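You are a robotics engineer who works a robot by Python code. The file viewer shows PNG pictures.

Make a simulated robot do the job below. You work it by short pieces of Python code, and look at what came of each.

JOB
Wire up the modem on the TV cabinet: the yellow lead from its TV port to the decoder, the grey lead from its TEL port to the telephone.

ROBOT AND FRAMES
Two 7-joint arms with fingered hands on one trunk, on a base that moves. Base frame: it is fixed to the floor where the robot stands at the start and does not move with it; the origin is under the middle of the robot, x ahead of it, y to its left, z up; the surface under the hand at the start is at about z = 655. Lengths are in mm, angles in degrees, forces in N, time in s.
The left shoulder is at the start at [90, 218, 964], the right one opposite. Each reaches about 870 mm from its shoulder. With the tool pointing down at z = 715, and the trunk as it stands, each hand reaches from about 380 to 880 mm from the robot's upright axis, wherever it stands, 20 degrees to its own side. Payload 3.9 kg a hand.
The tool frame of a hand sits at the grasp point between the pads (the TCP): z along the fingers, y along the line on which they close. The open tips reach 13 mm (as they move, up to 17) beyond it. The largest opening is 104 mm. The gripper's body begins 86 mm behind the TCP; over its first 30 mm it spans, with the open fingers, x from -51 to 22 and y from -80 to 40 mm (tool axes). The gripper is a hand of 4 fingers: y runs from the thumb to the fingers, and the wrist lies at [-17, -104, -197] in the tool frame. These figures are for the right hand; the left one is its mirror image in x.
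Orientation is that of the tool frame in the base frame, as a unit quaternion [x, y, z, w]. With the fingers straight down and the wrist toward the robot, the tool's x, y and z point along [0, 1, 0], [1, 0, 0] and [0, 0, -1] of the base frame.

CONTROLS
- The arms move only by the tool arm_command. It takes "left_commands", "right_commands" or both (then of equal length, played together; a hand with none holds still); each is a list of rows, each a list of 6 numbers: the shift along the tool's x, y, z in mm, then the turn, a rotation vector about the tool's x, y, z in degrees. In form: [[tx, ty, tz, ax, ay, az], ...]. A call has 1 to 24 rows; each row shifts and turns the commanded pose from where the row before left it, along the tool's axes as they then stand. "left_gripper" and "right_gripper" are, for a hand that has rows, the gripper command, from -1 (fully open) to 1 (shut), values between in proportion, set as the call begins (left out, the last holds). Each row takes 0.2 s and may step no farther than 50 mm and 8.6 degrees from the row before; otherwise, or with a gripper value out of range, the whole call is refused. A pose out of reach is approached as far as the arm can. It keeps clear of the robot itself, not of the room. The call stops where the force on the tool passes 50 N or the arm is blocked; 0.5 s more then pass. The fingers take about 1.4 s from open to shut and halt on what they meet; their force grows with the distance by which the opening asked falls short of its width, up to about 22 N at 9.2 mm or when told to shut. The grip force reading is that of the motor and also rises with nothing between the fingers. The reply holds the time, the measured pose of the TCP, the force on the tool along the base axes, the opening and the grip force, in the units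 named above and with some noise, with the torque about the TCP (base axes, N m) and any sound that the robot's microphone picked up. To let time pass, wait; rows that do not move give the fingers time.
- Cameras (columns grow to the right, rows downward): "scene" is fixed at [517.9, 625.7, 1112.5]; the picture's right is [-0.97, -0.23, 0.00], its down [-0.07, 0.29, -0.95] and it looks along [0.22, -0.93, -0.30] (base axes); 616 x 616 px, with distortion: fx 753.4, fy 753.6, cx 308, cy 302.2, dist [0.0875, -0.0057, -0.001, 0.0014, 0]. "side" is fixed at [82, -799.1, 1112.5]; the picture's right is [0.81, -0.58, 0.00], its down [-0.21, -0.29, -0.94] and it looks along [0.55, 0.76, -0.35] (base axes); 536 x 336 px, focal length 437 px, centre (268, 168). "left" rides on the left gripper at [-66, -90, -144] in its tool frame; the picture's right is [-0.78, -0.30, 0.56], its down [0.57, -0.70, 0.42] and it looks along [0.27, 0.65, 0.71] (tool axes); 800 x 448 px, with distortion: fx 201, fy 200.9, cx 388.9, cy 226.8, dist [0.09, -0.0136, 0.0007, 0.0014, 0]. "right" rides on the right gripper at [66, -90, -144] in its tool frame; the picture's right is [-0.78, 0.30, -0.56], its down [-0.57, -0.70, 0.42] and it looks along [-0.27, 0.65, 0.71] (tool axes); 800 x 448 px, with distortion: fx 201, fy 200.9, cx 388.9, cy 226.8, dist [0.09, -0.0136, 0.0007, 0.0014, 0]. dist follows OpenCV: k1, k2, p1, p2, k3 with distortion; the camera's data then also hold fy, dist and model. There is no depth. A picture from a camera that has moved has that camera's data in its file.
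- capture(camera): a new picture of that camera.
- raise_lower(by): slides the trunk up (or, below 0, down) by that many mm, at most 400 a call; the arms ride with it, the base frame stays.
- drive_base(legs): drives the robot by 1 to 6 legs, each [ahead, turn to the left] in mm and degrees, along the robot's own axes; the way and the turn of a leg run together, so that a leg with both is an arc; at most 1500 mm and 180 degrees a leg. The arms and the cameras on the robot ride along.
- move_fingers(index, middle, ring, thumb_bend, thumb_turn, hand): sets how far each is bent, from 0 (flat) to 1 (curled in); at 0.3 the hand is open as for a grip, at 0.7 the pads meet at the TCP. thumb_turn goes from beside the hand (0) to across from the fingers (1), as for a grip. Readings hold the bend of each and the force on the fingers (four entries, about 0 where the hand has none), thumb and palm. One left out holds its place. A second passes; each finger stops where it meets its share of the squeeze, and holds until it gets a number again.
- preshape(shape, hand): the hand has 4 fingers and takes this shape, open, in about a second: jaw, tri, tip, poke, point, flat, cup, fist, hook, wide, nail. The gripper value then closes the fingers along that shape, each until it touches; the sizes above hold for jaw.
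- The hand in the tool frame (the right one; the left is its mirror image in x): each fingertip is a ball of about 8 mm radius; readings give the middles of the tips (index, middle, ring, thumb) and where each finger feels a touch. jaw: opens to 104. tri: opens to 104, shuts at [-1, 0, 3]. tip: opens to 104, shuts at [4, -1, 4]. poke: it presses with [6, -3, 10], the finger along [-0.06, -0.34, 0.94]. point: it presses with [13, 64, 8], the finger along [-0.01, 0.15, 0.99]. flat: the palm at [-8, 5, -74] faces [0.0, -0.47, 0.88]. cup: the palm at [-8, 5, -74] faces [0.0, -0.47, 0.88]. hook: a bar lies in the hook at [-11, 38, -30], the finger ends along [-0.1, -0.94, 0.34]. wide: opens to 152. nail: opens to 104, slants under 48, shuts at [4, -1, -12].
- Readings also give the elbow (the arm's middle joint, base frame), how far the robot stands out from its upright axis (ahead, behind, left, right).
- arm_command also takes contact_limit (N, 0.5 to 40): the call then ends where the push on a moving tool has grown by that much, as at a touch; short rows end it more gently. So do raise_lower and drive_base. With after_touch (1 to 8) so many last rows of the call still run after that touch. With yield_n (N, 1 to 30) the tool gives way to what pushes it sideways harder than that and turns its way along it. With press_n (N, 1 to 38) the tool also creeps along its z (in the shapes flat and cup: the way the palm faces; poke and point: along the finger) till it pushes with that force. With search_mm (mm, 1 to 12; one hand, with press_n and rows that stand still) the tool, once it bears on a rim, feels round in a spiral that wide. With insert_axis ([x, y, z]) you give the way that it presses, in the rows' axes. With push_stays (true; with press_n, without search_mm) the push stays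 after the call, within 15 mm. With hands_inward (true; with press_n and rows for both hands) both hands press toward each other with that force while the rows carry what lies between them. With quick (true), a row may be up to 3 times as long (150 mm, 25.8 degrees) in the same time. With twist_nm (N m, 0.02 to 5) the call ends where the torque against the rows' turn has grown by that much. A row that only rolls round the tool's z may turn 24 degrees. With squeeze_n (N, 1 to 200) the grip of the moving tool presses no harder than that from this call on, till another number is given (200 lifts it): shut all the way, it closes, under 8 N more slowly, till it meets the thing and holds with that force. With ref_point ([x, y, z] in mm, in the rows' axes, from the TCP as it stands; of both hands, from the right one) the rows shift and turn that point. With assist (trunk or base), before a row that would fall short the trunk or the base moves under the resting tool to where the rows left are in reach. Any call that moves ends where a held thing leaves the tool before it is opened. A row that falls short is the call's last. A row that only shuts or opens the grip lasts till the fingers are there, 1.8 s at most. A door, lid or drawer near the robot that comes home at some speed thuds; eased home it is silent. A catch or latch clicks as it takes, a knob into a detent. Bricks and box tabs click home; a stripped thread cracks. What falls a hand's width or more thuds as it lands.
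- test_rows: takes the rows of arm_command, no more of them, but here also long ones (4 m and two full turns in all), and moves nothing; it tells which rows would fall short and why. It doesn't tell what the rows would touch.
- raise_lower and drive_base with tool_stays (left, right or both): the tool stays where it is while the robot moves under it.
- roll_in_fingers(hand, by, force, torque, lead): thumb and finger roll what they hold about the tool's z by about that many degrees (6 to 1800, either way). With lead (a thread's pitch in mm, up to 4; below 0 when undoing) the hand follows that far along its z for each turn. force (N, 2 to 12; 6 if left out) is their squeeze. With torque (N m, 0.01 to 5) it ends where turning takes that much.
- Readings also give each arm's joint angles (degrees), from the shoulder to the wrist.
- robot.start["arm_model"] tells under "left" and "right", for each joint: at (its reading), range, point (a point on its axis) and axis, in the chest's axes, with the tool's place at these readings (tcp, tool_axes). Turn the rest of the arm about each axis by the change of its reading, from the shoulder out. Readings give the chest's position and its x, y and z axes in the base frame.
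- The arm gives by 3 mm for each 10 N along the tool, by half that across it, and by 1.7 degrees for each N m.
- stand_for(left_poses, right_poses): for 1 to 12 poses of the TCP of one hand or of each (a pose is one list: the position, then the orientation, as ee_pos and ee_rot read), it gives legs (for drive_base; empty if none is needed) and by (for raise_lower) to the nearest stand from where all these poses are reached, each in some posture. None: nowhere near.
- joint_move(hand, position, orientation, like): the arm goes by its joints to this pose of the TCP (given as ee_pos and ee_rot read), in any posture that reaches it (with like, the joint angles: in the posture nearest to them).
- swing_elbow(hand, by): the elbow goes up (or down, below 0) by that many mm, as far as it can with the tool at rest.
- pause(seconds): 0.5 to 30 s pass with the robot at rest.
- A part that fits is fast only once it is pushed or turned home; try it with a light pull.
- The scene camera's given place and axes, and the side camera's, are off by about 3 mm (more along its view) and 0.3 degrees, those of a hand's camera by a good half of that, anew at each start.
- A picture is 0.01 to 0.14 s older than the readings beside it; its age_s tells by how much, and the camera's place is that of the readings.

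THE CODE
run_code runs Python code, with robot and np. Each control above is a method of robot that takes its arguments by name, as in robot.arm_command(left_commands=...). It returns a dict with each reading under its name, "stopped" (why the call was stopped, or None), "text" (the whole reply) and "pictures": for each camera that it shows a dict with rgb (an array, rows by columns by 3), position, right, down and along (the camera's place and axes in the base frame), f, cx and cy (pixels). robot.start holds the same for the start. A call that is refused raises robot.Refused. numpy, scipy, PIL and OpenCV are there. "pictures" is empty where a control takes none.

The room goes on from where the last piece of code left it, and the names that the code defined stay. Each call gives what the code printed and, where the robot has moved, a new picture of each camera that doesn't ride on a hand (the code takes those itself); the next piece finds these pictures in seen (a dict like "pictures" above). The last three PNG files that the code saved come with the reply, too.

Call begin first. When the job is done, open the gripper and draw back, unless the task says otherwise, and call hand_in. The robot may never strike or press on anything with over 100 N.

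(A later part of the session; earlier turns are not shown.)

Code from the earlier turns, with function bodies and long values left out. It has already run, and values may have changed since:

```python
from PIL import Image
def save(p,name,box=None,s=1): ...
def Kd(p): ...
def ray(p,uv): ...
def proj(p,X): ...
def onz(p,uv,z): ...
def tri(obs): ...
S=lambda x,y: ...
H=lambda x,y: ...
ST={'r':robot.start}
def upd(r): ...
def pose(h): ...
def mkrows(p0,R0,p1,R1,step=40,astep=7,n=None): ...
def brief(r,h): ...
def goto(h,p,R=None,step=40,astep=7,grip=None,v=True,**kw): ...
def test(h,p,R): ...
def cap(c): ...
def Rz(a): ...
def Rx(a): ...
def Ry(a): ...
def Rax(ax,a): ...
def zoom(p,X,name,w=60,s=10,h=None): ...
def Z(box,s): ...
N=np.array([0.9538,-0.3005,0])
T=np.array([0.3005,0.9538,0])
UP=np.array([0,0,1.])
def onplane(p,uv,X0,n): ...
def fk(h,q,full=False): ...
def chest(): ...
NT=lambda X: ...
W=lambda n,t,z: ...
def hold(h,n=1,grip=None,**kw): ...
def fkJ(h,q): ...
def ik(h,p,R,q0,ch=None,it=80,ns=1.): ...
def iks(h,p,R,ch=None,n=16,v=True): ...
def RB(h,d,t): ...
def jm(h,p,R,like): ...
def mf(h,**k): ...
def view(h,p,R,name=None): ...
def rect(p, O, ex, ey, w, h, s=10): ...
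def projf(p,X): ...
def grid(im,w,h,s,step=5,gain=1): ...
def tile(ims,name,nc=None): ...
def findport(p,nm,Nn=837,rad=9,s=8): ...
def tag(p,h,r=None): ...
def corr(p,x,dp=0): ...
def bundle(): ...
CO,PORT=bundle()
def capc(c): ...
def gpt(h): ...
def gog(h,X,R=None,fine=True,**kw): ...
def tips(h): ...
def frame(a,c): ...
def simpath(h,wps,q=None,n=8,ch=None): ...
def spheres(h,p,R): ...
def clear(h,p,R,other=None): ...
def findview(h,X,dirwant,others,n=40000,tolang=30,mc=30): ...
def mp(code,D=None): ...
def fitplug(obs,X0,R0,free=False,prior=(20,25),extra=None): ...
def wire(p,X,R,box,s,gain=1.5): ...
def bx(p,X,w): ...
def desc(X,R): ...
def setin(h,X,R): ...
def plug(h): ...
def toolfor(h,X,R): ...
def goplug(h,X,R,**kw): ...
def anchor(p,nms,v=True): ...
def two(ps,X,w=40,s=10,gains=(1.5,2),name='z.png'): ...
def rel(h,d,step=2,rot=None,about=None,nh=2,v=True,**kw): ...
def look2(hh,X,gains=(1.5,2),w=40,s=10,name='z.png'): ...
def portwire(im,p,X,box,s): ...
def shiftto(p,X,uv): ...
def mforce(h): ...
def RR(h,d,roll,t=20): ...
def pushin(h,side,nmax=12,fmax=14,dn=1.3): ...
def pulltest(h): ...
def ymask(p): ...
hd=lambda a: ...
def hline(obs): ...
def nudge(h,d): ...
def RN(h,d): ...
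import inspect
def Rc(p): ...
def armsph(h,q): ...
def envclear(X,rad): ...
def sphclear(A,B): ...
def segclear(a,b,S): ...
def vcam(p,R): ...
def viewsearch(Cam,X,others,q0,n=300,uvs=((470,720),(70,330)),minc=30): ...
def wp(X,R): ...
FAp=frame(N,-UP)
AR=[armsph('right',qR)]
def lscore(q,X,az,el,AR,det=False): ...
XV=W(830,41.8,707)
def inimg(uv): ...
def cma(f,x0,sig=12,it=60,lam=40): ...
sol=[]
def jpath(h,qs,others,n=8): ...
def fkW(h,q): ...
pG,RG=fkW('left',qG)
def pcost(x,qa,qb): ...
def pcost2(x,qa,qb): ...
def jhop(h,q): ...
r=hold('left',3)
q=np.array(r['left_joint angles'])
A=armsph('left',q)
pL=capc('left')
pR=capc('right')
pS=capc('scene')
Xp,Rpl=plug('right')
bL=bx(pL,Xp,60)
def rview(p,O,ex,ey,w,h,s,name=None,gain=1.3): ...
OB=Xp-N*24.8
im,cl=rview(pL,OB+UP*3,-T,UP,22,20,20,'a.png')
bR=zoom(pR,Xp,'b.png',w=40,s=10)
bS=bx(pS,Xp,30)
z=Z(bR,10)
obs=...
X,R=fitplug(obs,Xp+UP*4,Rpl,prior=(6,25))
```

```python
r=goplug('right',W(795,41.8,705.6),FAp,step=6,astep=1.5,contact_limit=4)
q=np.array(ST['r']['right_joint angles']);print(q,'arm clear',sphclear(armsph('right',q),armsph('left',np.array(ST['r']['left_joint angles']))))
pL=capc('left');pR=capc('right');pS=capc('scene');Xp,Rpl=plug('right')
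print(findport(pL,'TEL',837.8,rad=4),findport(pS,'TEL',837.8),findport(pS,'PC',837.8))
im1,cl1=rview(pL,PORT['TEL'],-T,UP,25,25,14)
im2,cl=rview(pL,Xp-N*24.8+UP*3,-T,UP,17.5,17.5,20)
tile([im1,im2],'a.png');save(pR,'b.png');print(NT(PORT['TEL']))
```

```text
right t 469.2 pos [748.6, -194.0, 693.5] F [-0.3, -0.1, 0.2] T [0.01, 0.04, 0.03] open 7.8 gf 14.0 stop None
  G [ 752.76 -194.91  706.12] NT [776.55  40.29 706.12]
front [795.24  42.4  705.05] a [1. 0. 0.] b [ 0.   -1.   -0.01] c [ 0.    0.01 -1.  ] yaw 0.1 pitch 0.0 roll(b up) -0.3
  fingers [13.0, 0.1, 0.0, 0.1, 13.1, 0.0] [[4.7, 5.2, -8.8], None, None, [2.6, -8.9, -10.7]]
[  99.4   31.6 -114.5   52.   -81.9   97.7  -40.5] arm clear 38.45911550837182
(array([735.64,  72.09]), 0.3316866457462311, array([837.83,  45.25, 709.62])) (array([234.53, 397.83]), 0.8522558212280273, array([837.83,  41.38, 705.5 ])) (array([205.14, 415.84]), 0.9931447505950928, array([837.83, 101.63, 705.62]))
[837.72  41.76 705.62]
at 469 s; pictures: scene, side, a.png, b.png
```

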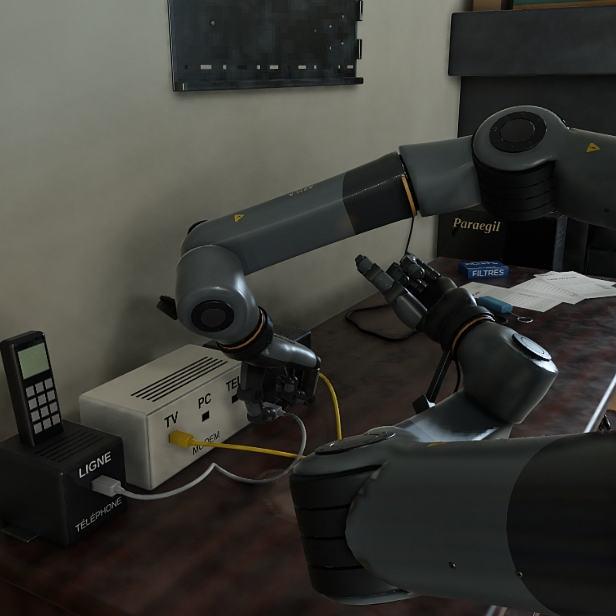

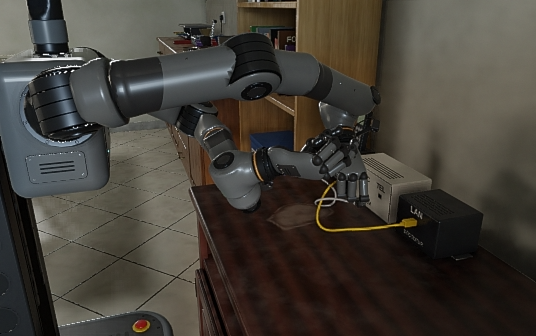

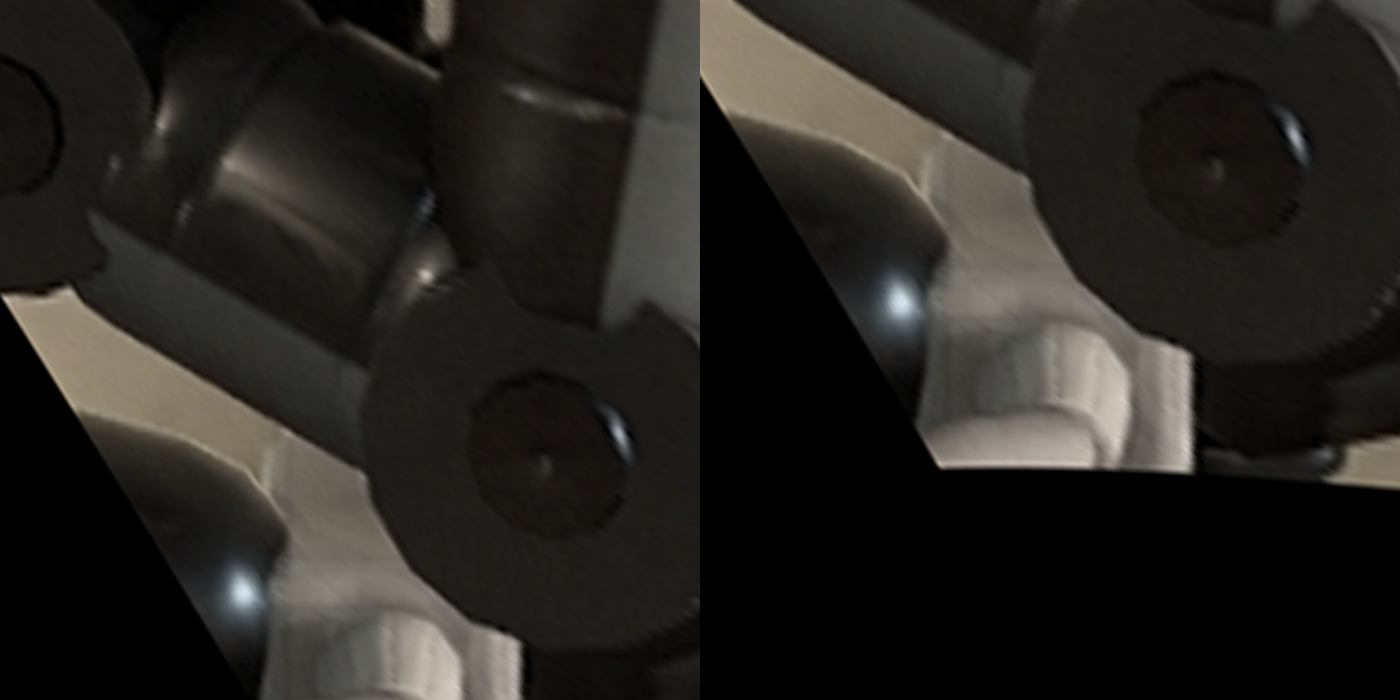

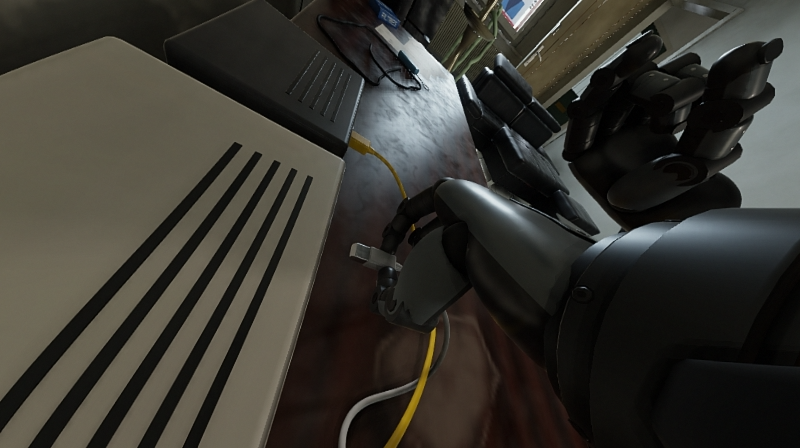

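```python
qL=np.array(ST['r']['left_joint angles']);qR=np.array(ST['r']['right_joint angles'])
AR=[armsph('right',qR)]
p,Rt=toolfor('right',W(837.8,41.8,705.6),FAp);AR.append(armsph('right',ik('right',p,Rt,qR,ns=.2)[0]))
def inimg(uv):
    u,v=uv;return 6*min(u-450,705-u,v-90,390-v)
for el_ in [(8,10.5),(10,12.5)]:
  for az in [(7,11),(12,16)]:
    x=cma(lambda q:lscore(q,XV,az,el_,AR)+0.02*np.linalg.norm(q-qL),qL,sig=6,it=60);sol.append(x);lscore(x,XV,az,el_,AR,True)
```

```text
[ 70.   9. -87.  74. -57. -56.   6.] cost -32.0 res 3.24 3.21 az 11 el 10 d 202 env 60 arm 31 cab 20 m 32 scn 28 uv [704.  92.] tcp [729. -24. 858.] z [0.82 0.01 0.57]
[ 59.   8. -75.  73. -69. -46.   2.] cost -32.2 res 3.26 3.25 az 12 el 11 d 200 env 61 arm 28 cab 20 m 31 scn 78 uv [703.  91.] tcp [732. -21. 859.] z [ 0.82 -0.    0.57]
[ 64.   8. -80.  73. -61. -50.   2.] cost -32.6 res 3.26 3.26 az 11 el 12 d 200 env 67 arm 29 cab 20 m 31 scn 56 uv [704.  92.] tcp [738. -23. 862.] z [0.84 0.02 0.54]
[ 67.  10. -82.  74. -60. -51.   5.] cost -32.6 res 3.3 3.28 az 12 el 12 d 198 env 66 arm 28 cab 20 m 33 scn 42 uv [704.  91.] tcp [737. -22. 861.] z [ 0.84 -0.01  0.55]
at 469 s; pictures: none, as the robot has not moved
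```

```python
pG,RG=fkW('left',sol[-4])
jpath('left',[qL,sol[-4]],AR[:1],4)
r=goto('left',pG,RG,step=8,astep=2,contact_limit=4);r=hold('left',3);q=np.array(r['left_joint angles']);A=armsph('left',q)
print(q,'env',envclear(*A),'arm',[round(sphclear(A,o)) for o in AR],NT(r['left_elbow']),r['right_force'],r['right_finger forces'])
pL=capc('left');pR=capc('right');pS=capc('scene');Xp,Rpl=plug('right');desc(Xp,Rpl);print(NT(pL['position']))
print(findport(pL,'TEL',837.8,rad=4))
im1,cl1=rview(pL,PORT['TEL'],-T,UP,25,25,14)
im2,cl=rview(pL,Xp-N*24.8+UP*3,-T,UP,17.5,17.5,20)
tile([im1,im2],'a.png');save(pL,'b.png')
```

```text
[ 70.   4. -85.  75. -51. -64.  -5.] env 82 arm 41 cab 54 tcp [703. -36. 879.] el [491. 379. 840.] wr [508.  38. 802.]
[ 70.   6. -86.  75. -53. -61.  -2.] env 75 arm 44 cab 40 tcp [712. -33. 873.] el [494. 388. 842.] wr [520.  49. 794.]
[ 70.   8. -87.  74. -55. -59.   2.] env 68 arm 44 cab 29 tcp [721. -28. 866.] el [496. 396. 844.] wr [532.  60. 787.]
[ 70.   9. -87.  74. -57. -56.   6.] env 60 arm 31 cab 20 tcp [729. -24. 858.] el [498. 405. 846.] wr [543.  71. 780.]

left t 471.6 pos [689.2, -240.9, 857.0] F [0.1, -0.7, 0.1] T [0.02, -0.02, 0.01] open 25.3 gf 0.0 stop None
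[ 70.    9.4 -87.4  73.7 -57.  -56.3   6.3] env 59.984458174930296 arm [30, 43] [497.67 404.13 846.5 ] [-0.1, 0.6, -0.3] [13.0, 0.0, 0.1, 0.0, 13.0, 0.0]
front [795.21  42.5  705.05] a [1. 0. 0.] b [ 0.   -1.   -0.01] c [ 0.    0.01 -1.  ] yaw 0.1 pitch 0.0 roll(b up) -0.3
[634.1   79.86 741.11]
(array([688.28, 106.59]), 0.7852588891983032, array([837.83,  40.13, 707.88]))
at 472 s; pictures: scene, side, a.png, b.png
```

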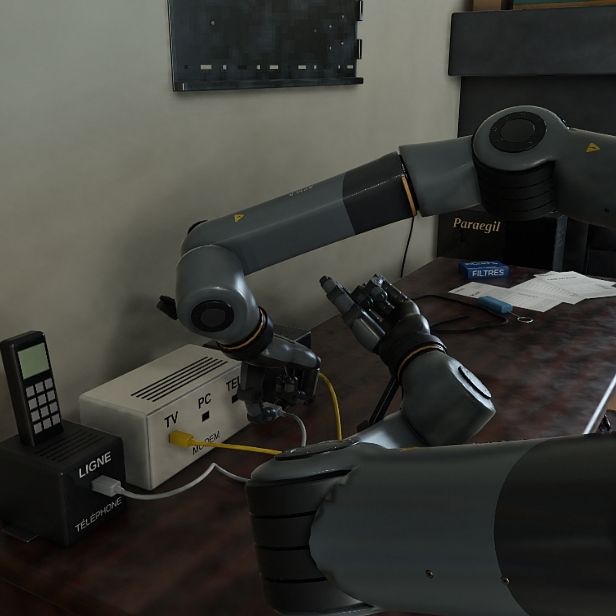

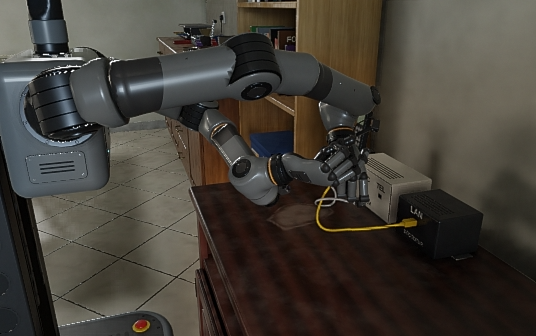

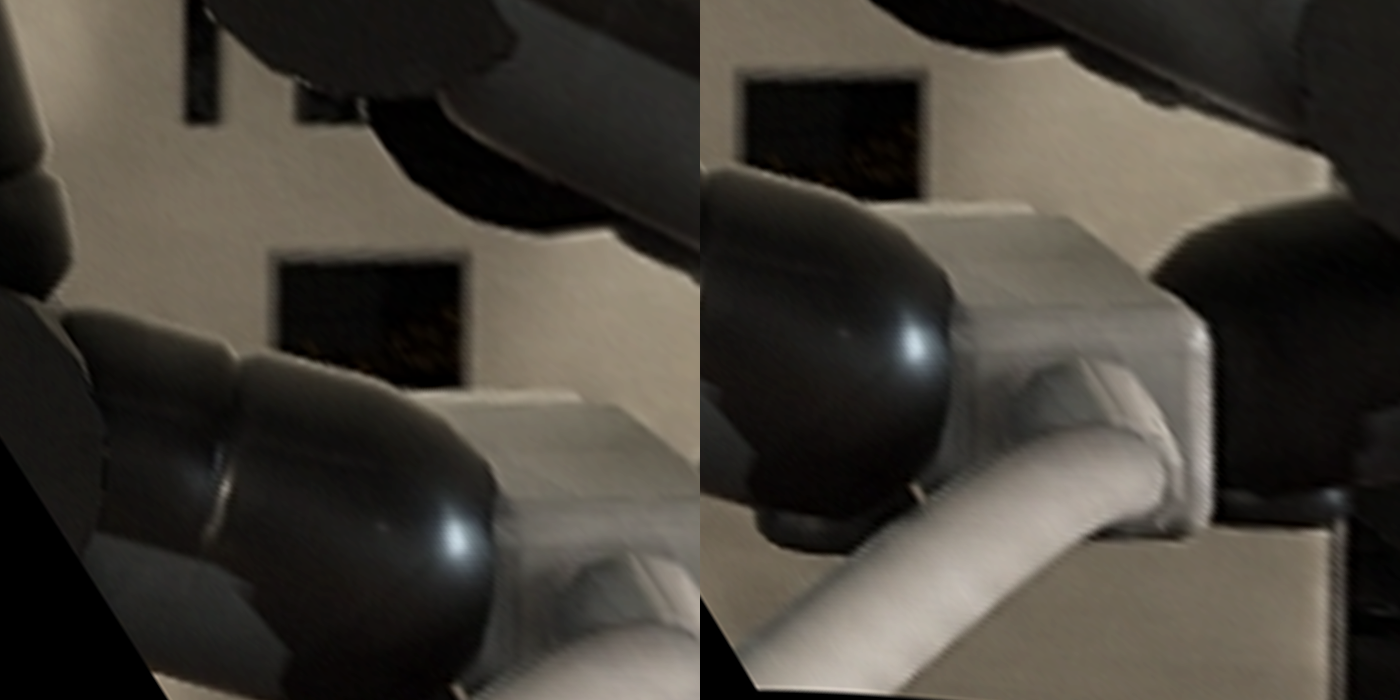

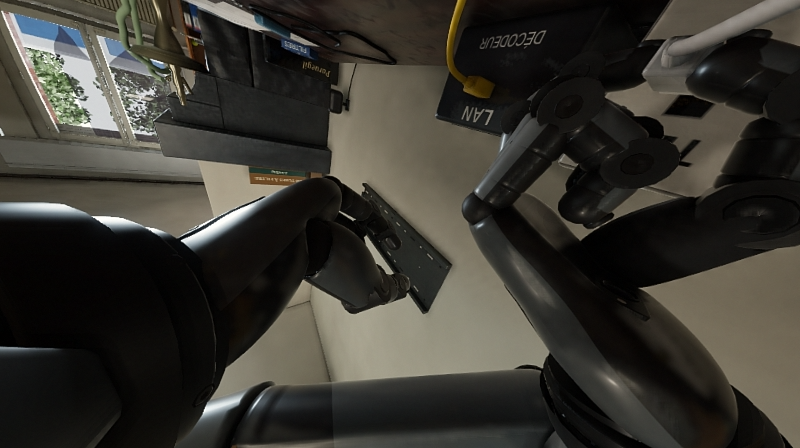

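```python
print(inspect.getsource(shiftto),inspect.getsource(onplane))
def anchL(p,xl,xr,yt,cl1,s=14):
    uv=cl1((xl+xr)/2,yt+4.85*s);return shiftto(p,PORT['TEL'],uv)
def atN(p,uv,n):
    o,v=ray(p,uv);return NT(o+v*(n-o@N)/(v@N))
pLa=anchL(pL,274.5,467,256,cl1);print(NT(pLa['position']-pL['position']))
nf=NT(Xp)[0]
print('nose top right',atN(pLa,cl1(581,391),nf+11.4)+[0,5.8,-3.85])
print('body front top right',atN(pLa,cl(1074-700,216),nf)+[0,6.25,-5.6])
print('back right edge',atN(pLa,cl(1213-700,430),nf-24.3)+[0,6.75,0])
print('back bottom',atN(pLa,cl(1150-700,538),nf-24.3)+[0,0,5.6])
print('back top',atN(pLa,cl(1080-700,308),nf-24.3)+[0,0,-5.6])
bR=bx(pR,Xp,40);tile([wire(pR,Xp,Rpl,bR,9,2.),Image.fromarray(np.clip(pR['rgb']*2.,0,255).astype(np.uint8)).crop(bR).resize((720,720),Image.LANCZOS)],'a.png')
```

```text
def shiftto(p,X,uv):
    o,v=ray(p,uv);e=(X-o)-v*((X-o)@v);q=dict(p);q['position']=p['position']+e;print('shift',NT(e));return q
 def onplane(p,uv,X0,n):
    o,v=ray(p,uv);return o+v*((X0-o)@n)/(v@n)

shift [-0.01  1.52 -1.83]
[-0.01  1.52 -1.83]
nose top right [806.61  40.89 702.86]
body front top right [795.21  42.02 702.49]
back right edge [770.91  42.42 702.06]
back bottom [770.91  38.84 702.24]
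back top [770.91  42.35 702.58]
at 472 s; pictures: a.png
```

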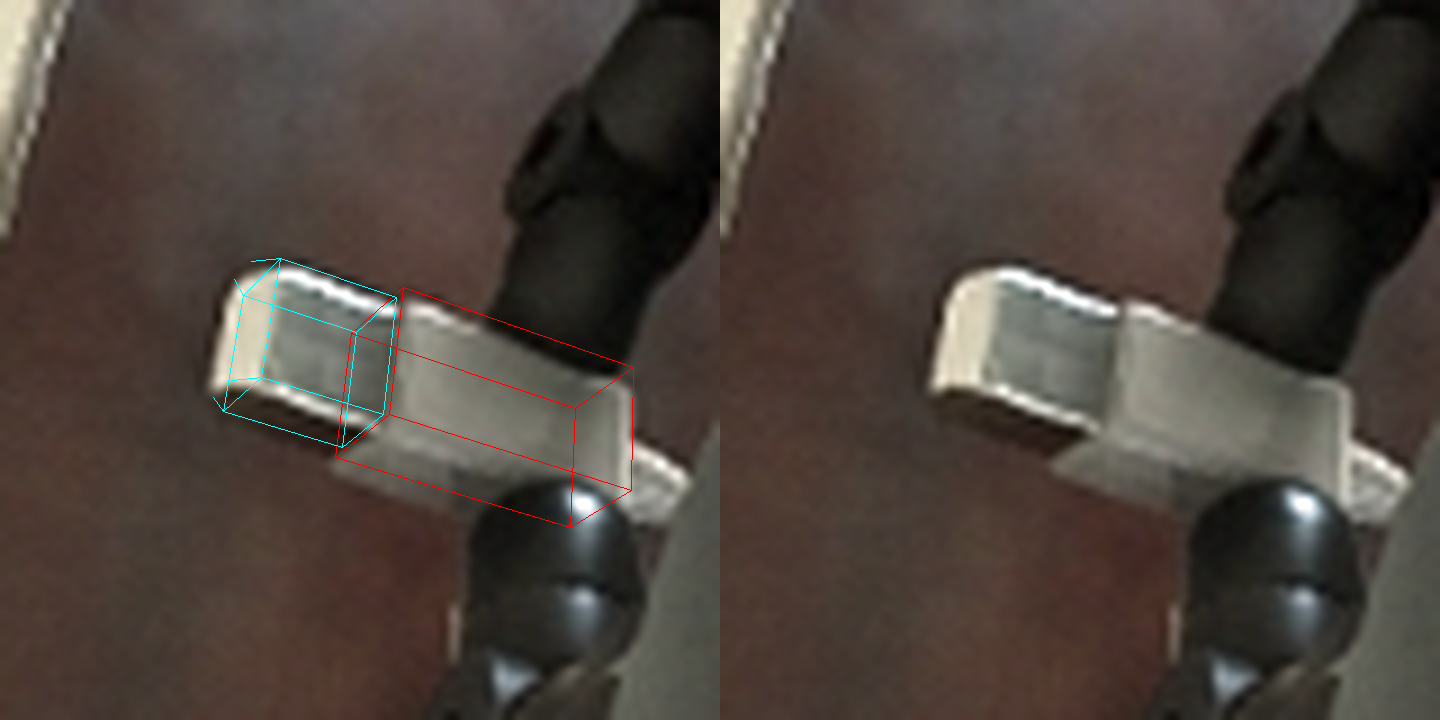

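```python
a_=Rz(-1.3)@N+UP*np.tan(np.radians(.7));a_/=np.linalg.norm(a_)
setin('right',W(795.2,41.85,702.55),frame(a_,-UP))
r=goplug('right',W(816,41.8,705.6),FAp,step=3,astep=1,contact_limit=3)
def lookL():
    global pL,im1,im2,cl1,cl,Xp,Rpl
    pL=capc('left');Xp,Rpl=plug('right');desc(Xp,Rpl)
    im1,cl1=rview(pL,PORT['TEL']-T*3,-T,UP,17.5,17.5,20)
    im2,cl=rview(pL,Xp-N*24.8+UP*3,-T,UP,17.5,17.5,20)
    tile([im1,im2],'a.png')
lookL()
```

```text
in tool [21.93 -7.69 -8.47] [ 0.97 -0.25  0.02] [-0.03 -0.04  1.  ]
right t 475.8 pos [768.2, -200.1, 696.4] F [0.3, 0.4, -0.9] T [0.0, -0.01, 0.03] open 7.8 gf 14.0 stop None
  G [ 772.5  -200.9   708.99] NT [797.18  40.52 708.99]
front [815.81  42.4  705.24] a [1. 0. 0.] b [ 0. -1.  0.] c [ 0. -0. -1.] yaw 0.0 pitch 0.2 roll(b up) 0.3
  fingers [13.0, 0.1, 0.0, 0.0, 13.1, 0.0] [[5.1, 5.5, -8.7], None, None, [3.3, -8.9, -10.3]]
front [815.81  42.4  705.24] a [1. 0. 0.] b [ 0. -1.  0.] c [ 0. -0. -1.] yaw 0.0 pitch 0.2 roll(b up) 0.3
at 476 s; pictures: scene, side, a.png
```

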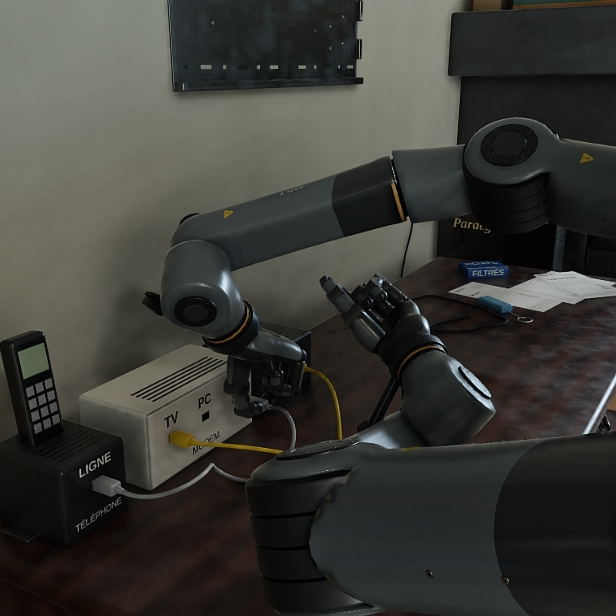

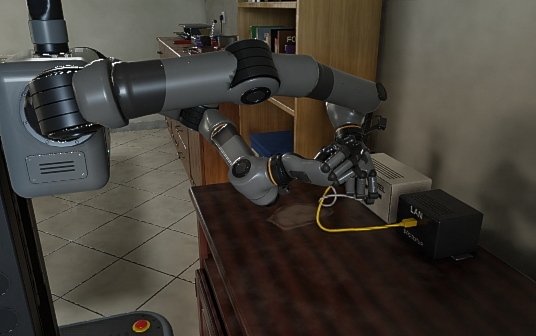

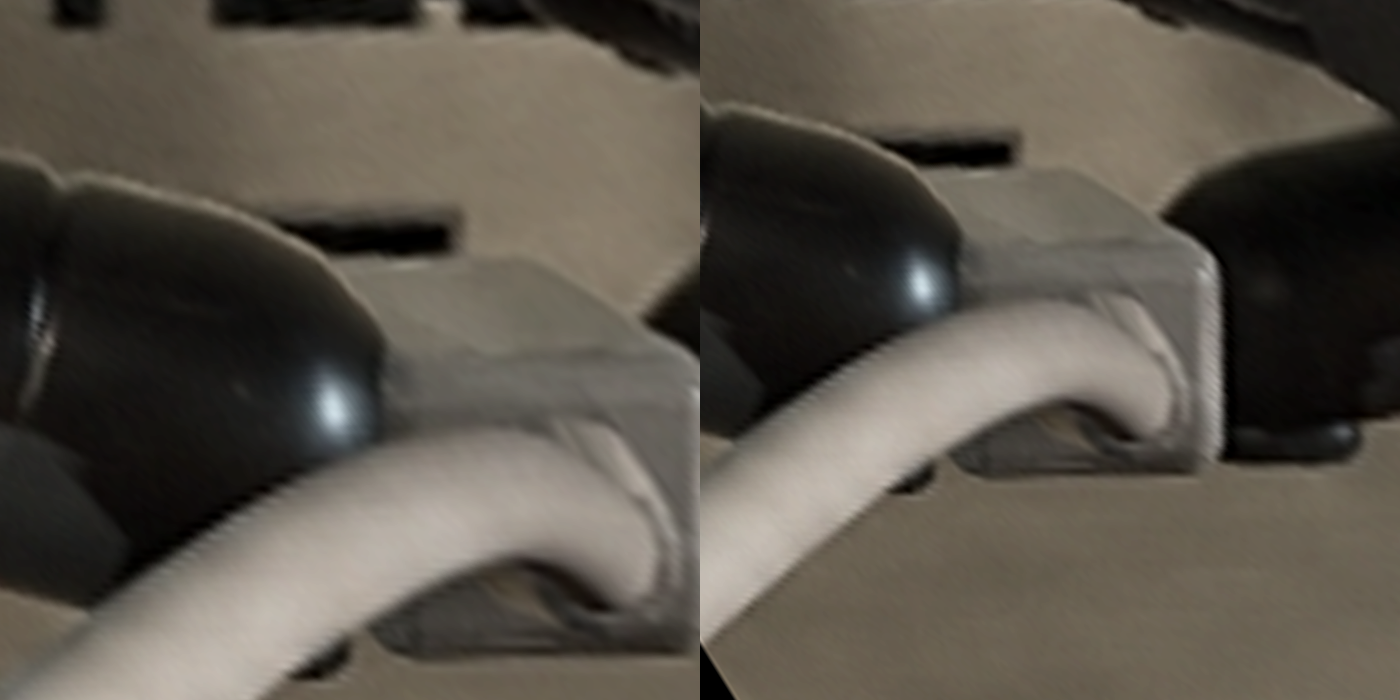

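```python
pLa=shiftto(pL,PORT['TEL'],cl1(321.5,313.5))
nf=NT(Xp)[0]
print('nose top right',atN(pLa,cl1(468,256),nf+11.4)+[0,5.8,-3.85])
print('body front top right',atN(pLa,cl1(537,261),nf)+[0,6.25,-5.6])
print('back right edge',atN(pLa,cl(1226-700,370),nf-24.3)+[0,6.75,0])
print('back bottom',atN(pLa,cl(1090-700,475),nf-24.3)+[0,0,5.6])
print('back top',atN(pLa,cl(1090-700,243),nf-24.3)+[0,0,-5.6])
im,c_=rview(pL,PORT['TEL']-T*8+UP*4,-T,UP,10,7,45,'a.png',2.0)
pS=capc('scene');bS=bx(pS,Xp,30);Image.fromarray(np.clip(pS['rgb']*2.,0,255).astype(np.uint8)).crop(bS).resize((840,840),Image.LANCZOS).save('c.png');save(capc('right'),'b.png')
```

```text
shift [ 0.01  1.6  -1.8 ]
nose top right [827.21  42.66 706.24]
body front top right [815.81  42.66 705.99]
back right edge [791.51  41.78 705.31]
back bottom [791.51  41.85 705.65]
back top [791.51  41.85 706.08]
at 476 s; pictures: a.png, c.png, b.png
```

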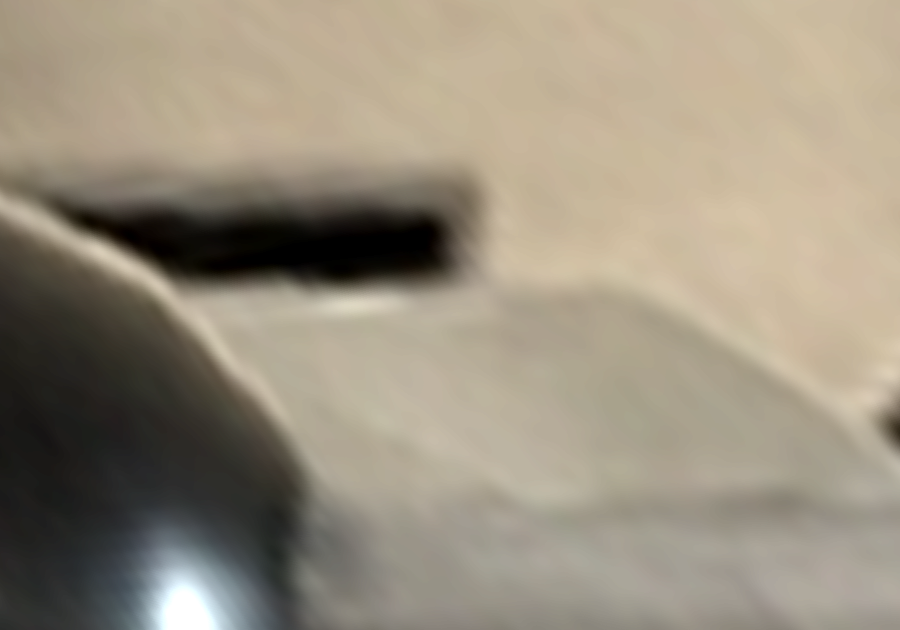

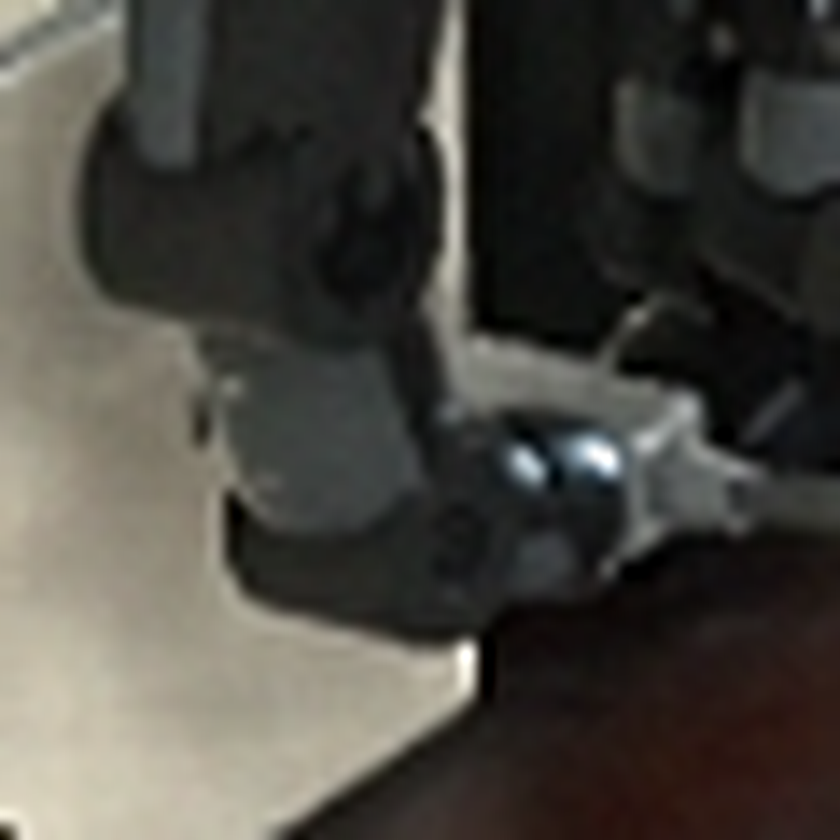

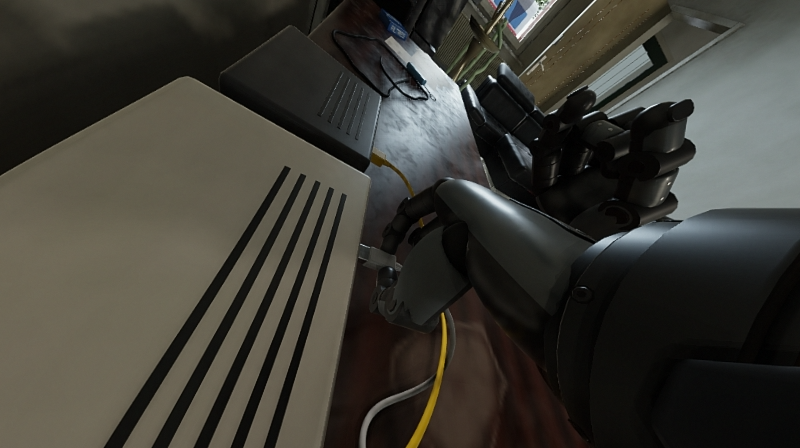

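```python
Xp,Rpl=plug('right');setin('right',W(NT(Xp)[0],42.6,705.85),Rax(UP,0.7)@Rpl)
tgt=np.array([821.5,41.76,705.6])
for i in range(4):
    Xp,_=plug('right');d=tgt-NT(Xp)
    if abs(d[0])<1.5 and abs(d[1])<0.3 and abs(d[2])<0.45:break
    rel('right',W(*d),step=1.5,nh=3,contact_limit=3,v=False);print(NT(plug('right')[0]),mforce('right'))
r=rel('right',N*9,step=0.7,nh=2,contact_limit=3);desc(*plug('right'));print(mforce('right'),r['right_finger forces'],r.get('right_touch'))
lookL()
```

```text
in tool [21.93 -7.86 -9.09] [ 0.96 -0.26  0.02] [-0.03 -0.04  1.  ]
[820.44  41.67 705.81] [-0.02  0.14  0.02]
right t 480.9 F(NTZ) [-0.91  0.55  0.  ] ff [12.8, 0.0, 0.0, 0.0, 13.1, 0.1] stop stopped in row 13 (right hand): the force on the tool changed by as much as was asked; the commanded pose now lies on the row's line, as far along as the tool got G [810.74  39.95 709.4 ]
front [829.41  42.04 706.3 ] a [1.   0.01 0.01] b [ 0.01 -1.    0.  ] c [ 0.01 -0.   -1.  ] yaw 0.7 pitch 0.3 roll(b up) 0.1
[-0.91  0.55  0.  ] [12.8, 0.0, 0.0, 0.0, 13.1, 0.1] [[4.6, 5.9, -9.8], None, None, [2.3, -9.1, -10.2]]
front [829.41  42.04 706.3 ] a [1.   0.01 0.01] b [ 0.01 -1.    0.  ] c [ 0.01 -0.   -1.  ] yaw 0.7 pitch 0.3 roll(b up) 0.1
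at 481 s; pictures: scene, side, a.png
```

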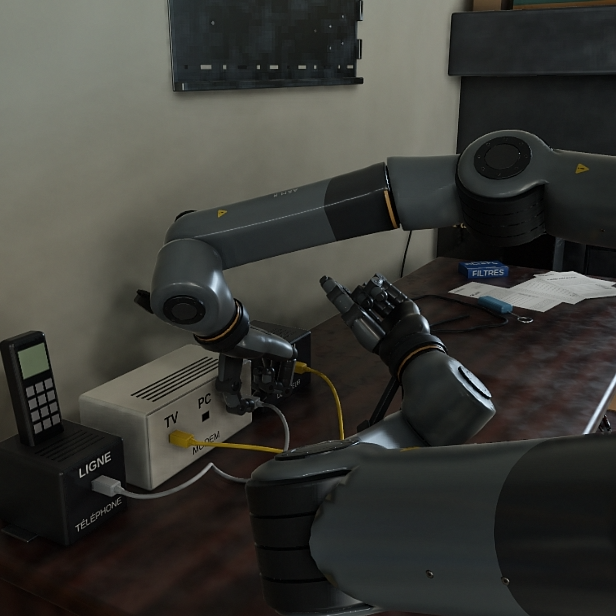

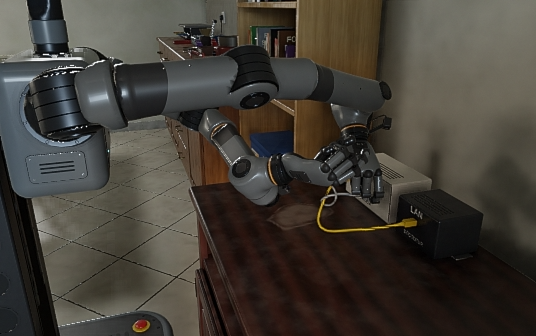

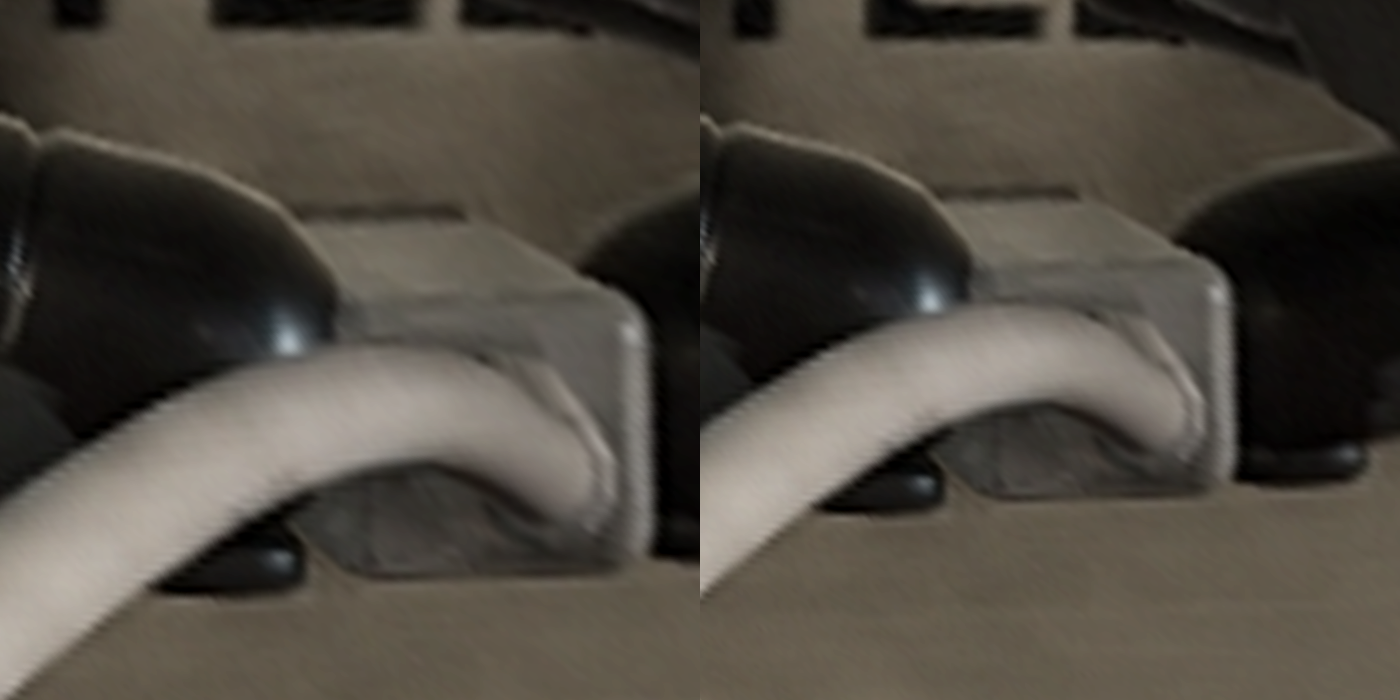

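```python
sn=pushin('right',0,nmax=14,fmax=13.5,dn=1.2)
print(sn,ST['r']['right_fingertips']);lookL()
```

```text
0 F [-2.99 -0.11  0.27] G [810.87  40.22 709.09] [12.9, 0.0, 0.0, 0.1, 12.6, 0.0] [[5.4, 4.4, -10.3], None, None, [3.8, -8.9, -10.7]] [] None
1 F [-3.37 -0.23  0.19] G [811.59  39.69 709.59] [12.5, 0.0, 0.0, 0.0, 12.6, 0.1] [[5.5, 4.8, -10.0], None, None, [3.0, -9.3, -10.9]] [] None
2 F [-3.52 -0.09  0.23] G [811.92  40.66 709.39] [12.3, 0.0, 0.0, 0.1, 12.7, 0.1] [[6.2, 4.3, -9.6], None, None, [2.2, -9.4, -10.5]] [] None
3 F [-4.55 -0.25  0.33] G [813.83  40.02 709.68] [12.3, 0.0, 0.1, 0.0, 12.6, 0.0] [[6.6, 5.0, -10.4], None, None, [2.1, -8.3, -11.8]] [] None
4 F [-7.28 -0.58  0.16] G [814.47  38.33 709.58] [12.1, 0.1, 0.0, 0.0, 13.0, 0.0] [[6.1, 5.3, -10.1], None, None, [2.0, -8.9, -11.5]] [] None
5 F [-7.28 -0.23  0.2 ] G [814.47  38.33 709.58] [12.0, 0.1, 0.0, 0.1, 13.0, 0.0] [[6.3, 4.7, -10.2], None, None, [1.9, -9.4, -12.2]] [] None
6 F [-9.24 -0.63  0.31] G [816.31  39.5  708.76] [13.5, 0.0, 0.0, 0.0, 14.8, 0.1] [[6.2, 5.2, -9.9], None, None, [0.9, -7.9, -12.1]] [] None
7 F [-8.99 -0.31  0.13] G [817.75  38.21 709.17] [13.7, 0.0, 0.1, 0.0, 14.8, 0.1] [[5.7, 5.2, -10.0], None, None, [1.5, -8.0, -11.9]] [] None
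8 F [-9.96 -0.57 -0.47] G [818.4   40.29 710.15] [13.8, 0.1, 0.1, 0.1, 15.2, 0.1] [[6.4, 5.0, -9.9], None, None, [0.7, -7.2, -11.4]] [] None
9 F [-8.78 -0.02  0.49] G [820.67  38.89 707.77] [13.3, 0.1, 0.0, 0.0, 15.0, 0.0] [[5.5, 4.6, -11.3], None, None, [1.6, -8.0, -11.5]] ['heard: snap'] None
True [[7.8, 9.5, -11.5], [-11.0, -1.3, -56.9], [-30.6, -4.2, -64.0], [0.3, -13.4, -12.9]]
front [839.33  40.96 704.57] a [ 1.    0.01 -0.  ] b [ 0.01 -1.   -0.  ] c [-0.  0. -1.] yaw 0.6 pitch -0.0 roll(b up) -0.2
at 492 s; pictures: scene, side, a.png
```

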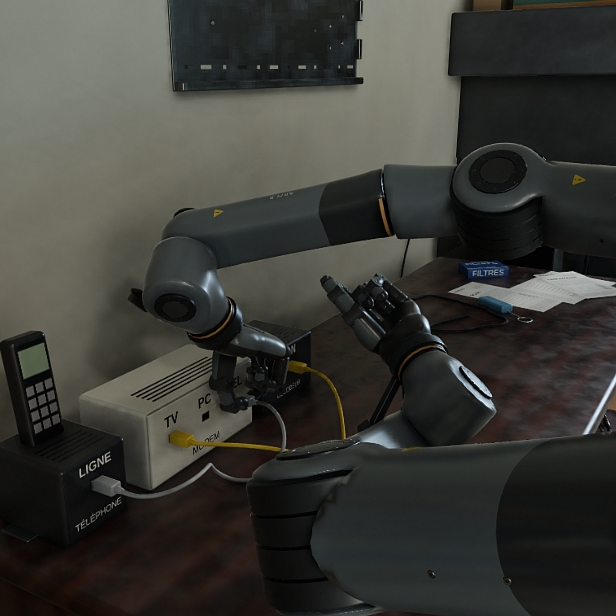

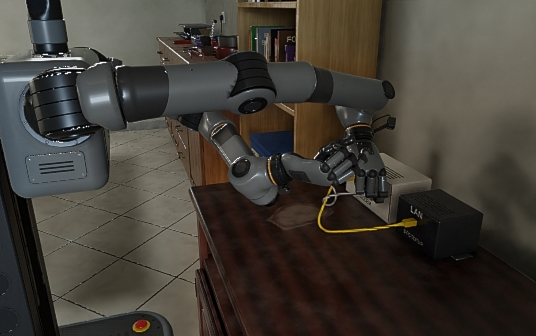

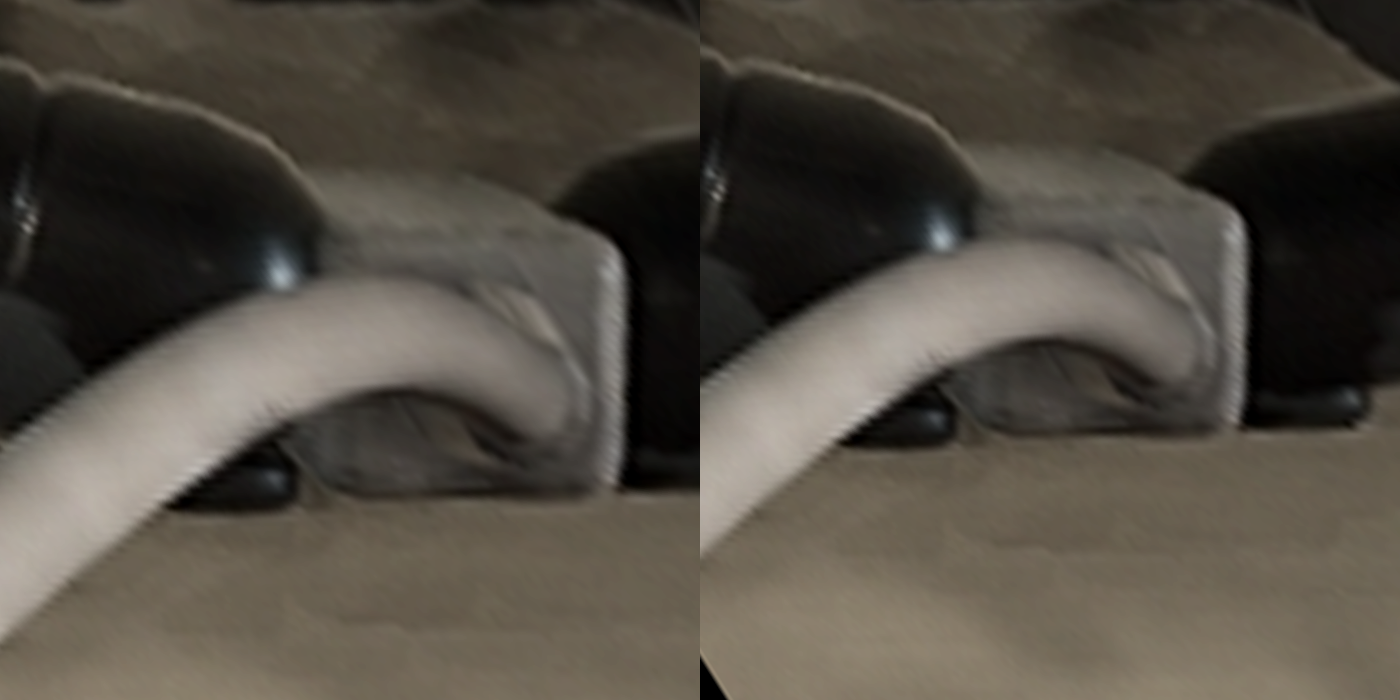

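```python
pulltest('right');print(ST['r']['right_fingertips'],ST['r'].get('right_touch'));lookL()
```

```text
seat [-11.47  -0.11   0.09] [821.11  39.24 707.46]
   [-6.45  0.12  0.22] [820.64  39.4  707.56] []
   [-1.6   2.23  0.06] [818.33  39.1  708.96] []
   [-0.58  1.43  0.02] [818.27  39.28 708.96] []
   [1.14 1.73 0.29] [817.86  39.3  708.96] []
   [ 3.51  1.24 -0.82] [817.81  40.36 709.46] []
right t 499.7 F(NTZ) [ 3.79  1.61 -0.9 ] ff [12.9, 0.1, 0.0, 0.0, 15.0, 0.0] stop None G [817.81  40.4  709.46]
[[8.2, 8.5, -12.2], [-11.0, -1.3, -56.9], [-30.6, -4.2, -64.0], [1.8, -14.9, -12.9]] [[6.1, 5.2, -9.6], None, None, [3.3, -9.5, -12.1]]
front [836.46  42.5  706.23] a [ 1.    0.01 -0.  ] b [ 0.01 -1.   -0.  ] c [-0.  0. -1.] yaw 0.7 pitch -0.1 roll(b up) -0.2
at 500 s; pictures: scene, side, a.png
```

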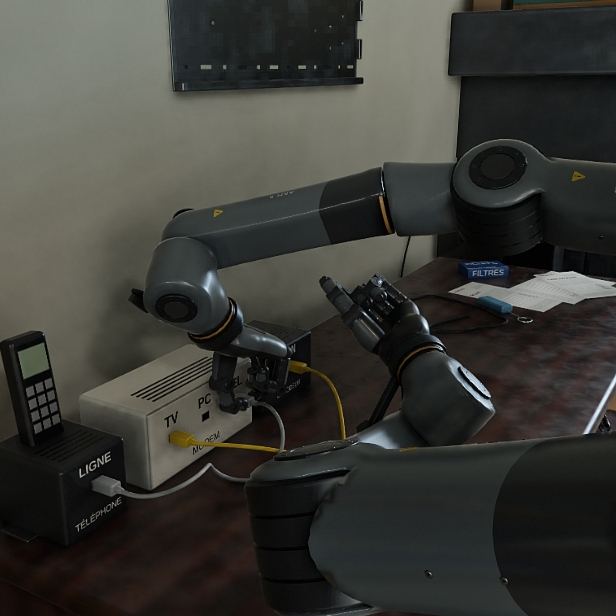

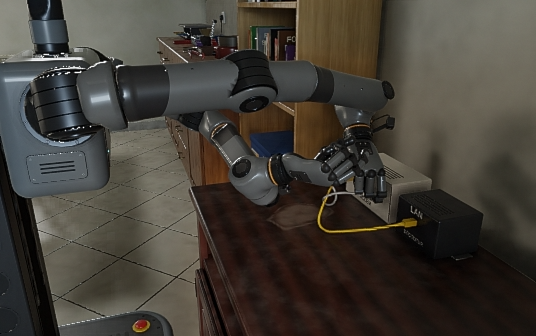

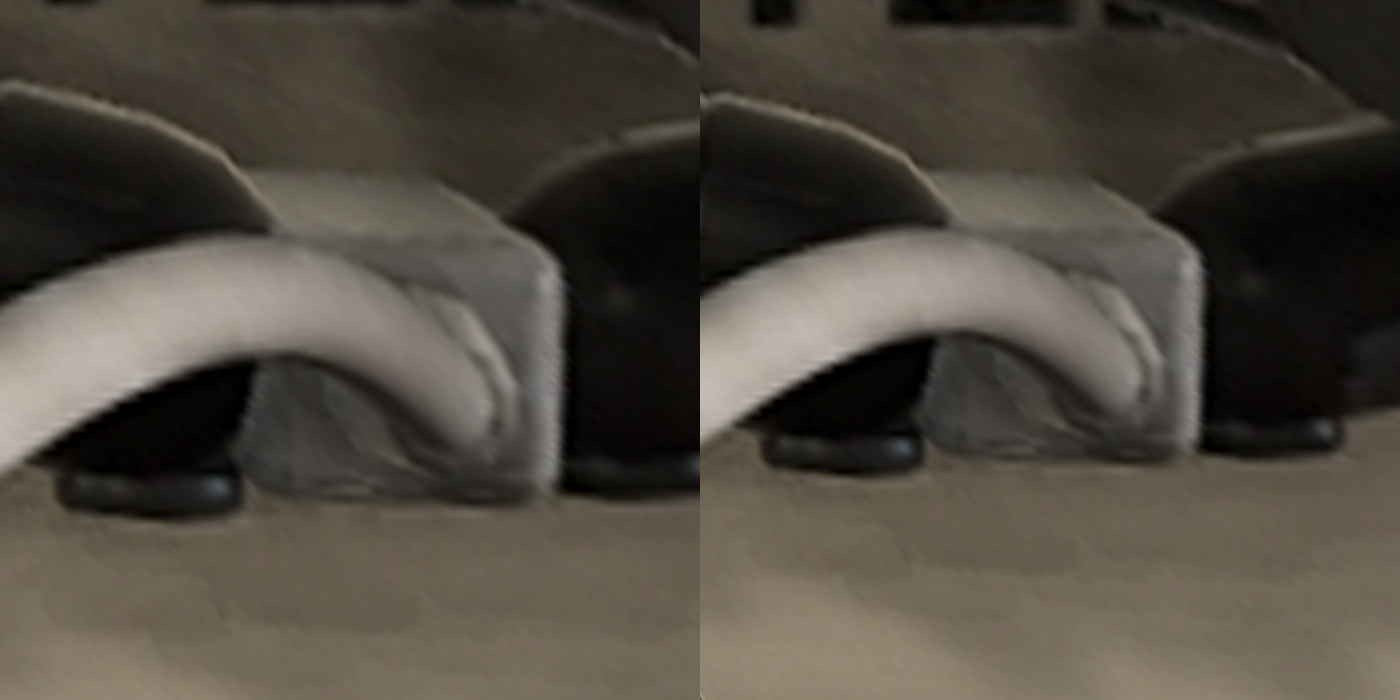

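```python
for i in range(4):
    f=mforce('right')
    if abs(f[0])<1.5:break
    rel('right',N*np.clip(f[0]*.35,-1.3,1.3)+T*np.clip(f[1]*.2,-.4,.4),step=0.7,nh=3,v=False);print(mforce('right'),NT(gpt('right')))
r=hold('right',5,grip=0.58);print(r['right_opening'],r['right_fingertips'],r['right_finger forces'],mforce('right'),r['stopped'],[l for l in r['text'].split('\n') if 'heard' in l])
lookL()
```

```text
[0.88 0.67 0.2 ] [818.03  40.34 709.26]
21.6 [[9.6, 17.6, -10.9], [-11.4, -3.5, -45.5], [-30.1, -7.1, -54.2], [-0.5, -19.0, -12.3]] [0.0, 0.1, 0.0, 0.0, 0.0, 0.1] [0.18 0.07 0.03] None []
front [836.77  42.48 705.93] a [ 1.    0.01 -0.  ] b [ 0.01 -1.   -0.01] c [-0.    0.01 -1.  ] yaw 0.7 pitch -0.1 roll(b up) -0.3
at 503 s; pictures: scene, side, a.png
```

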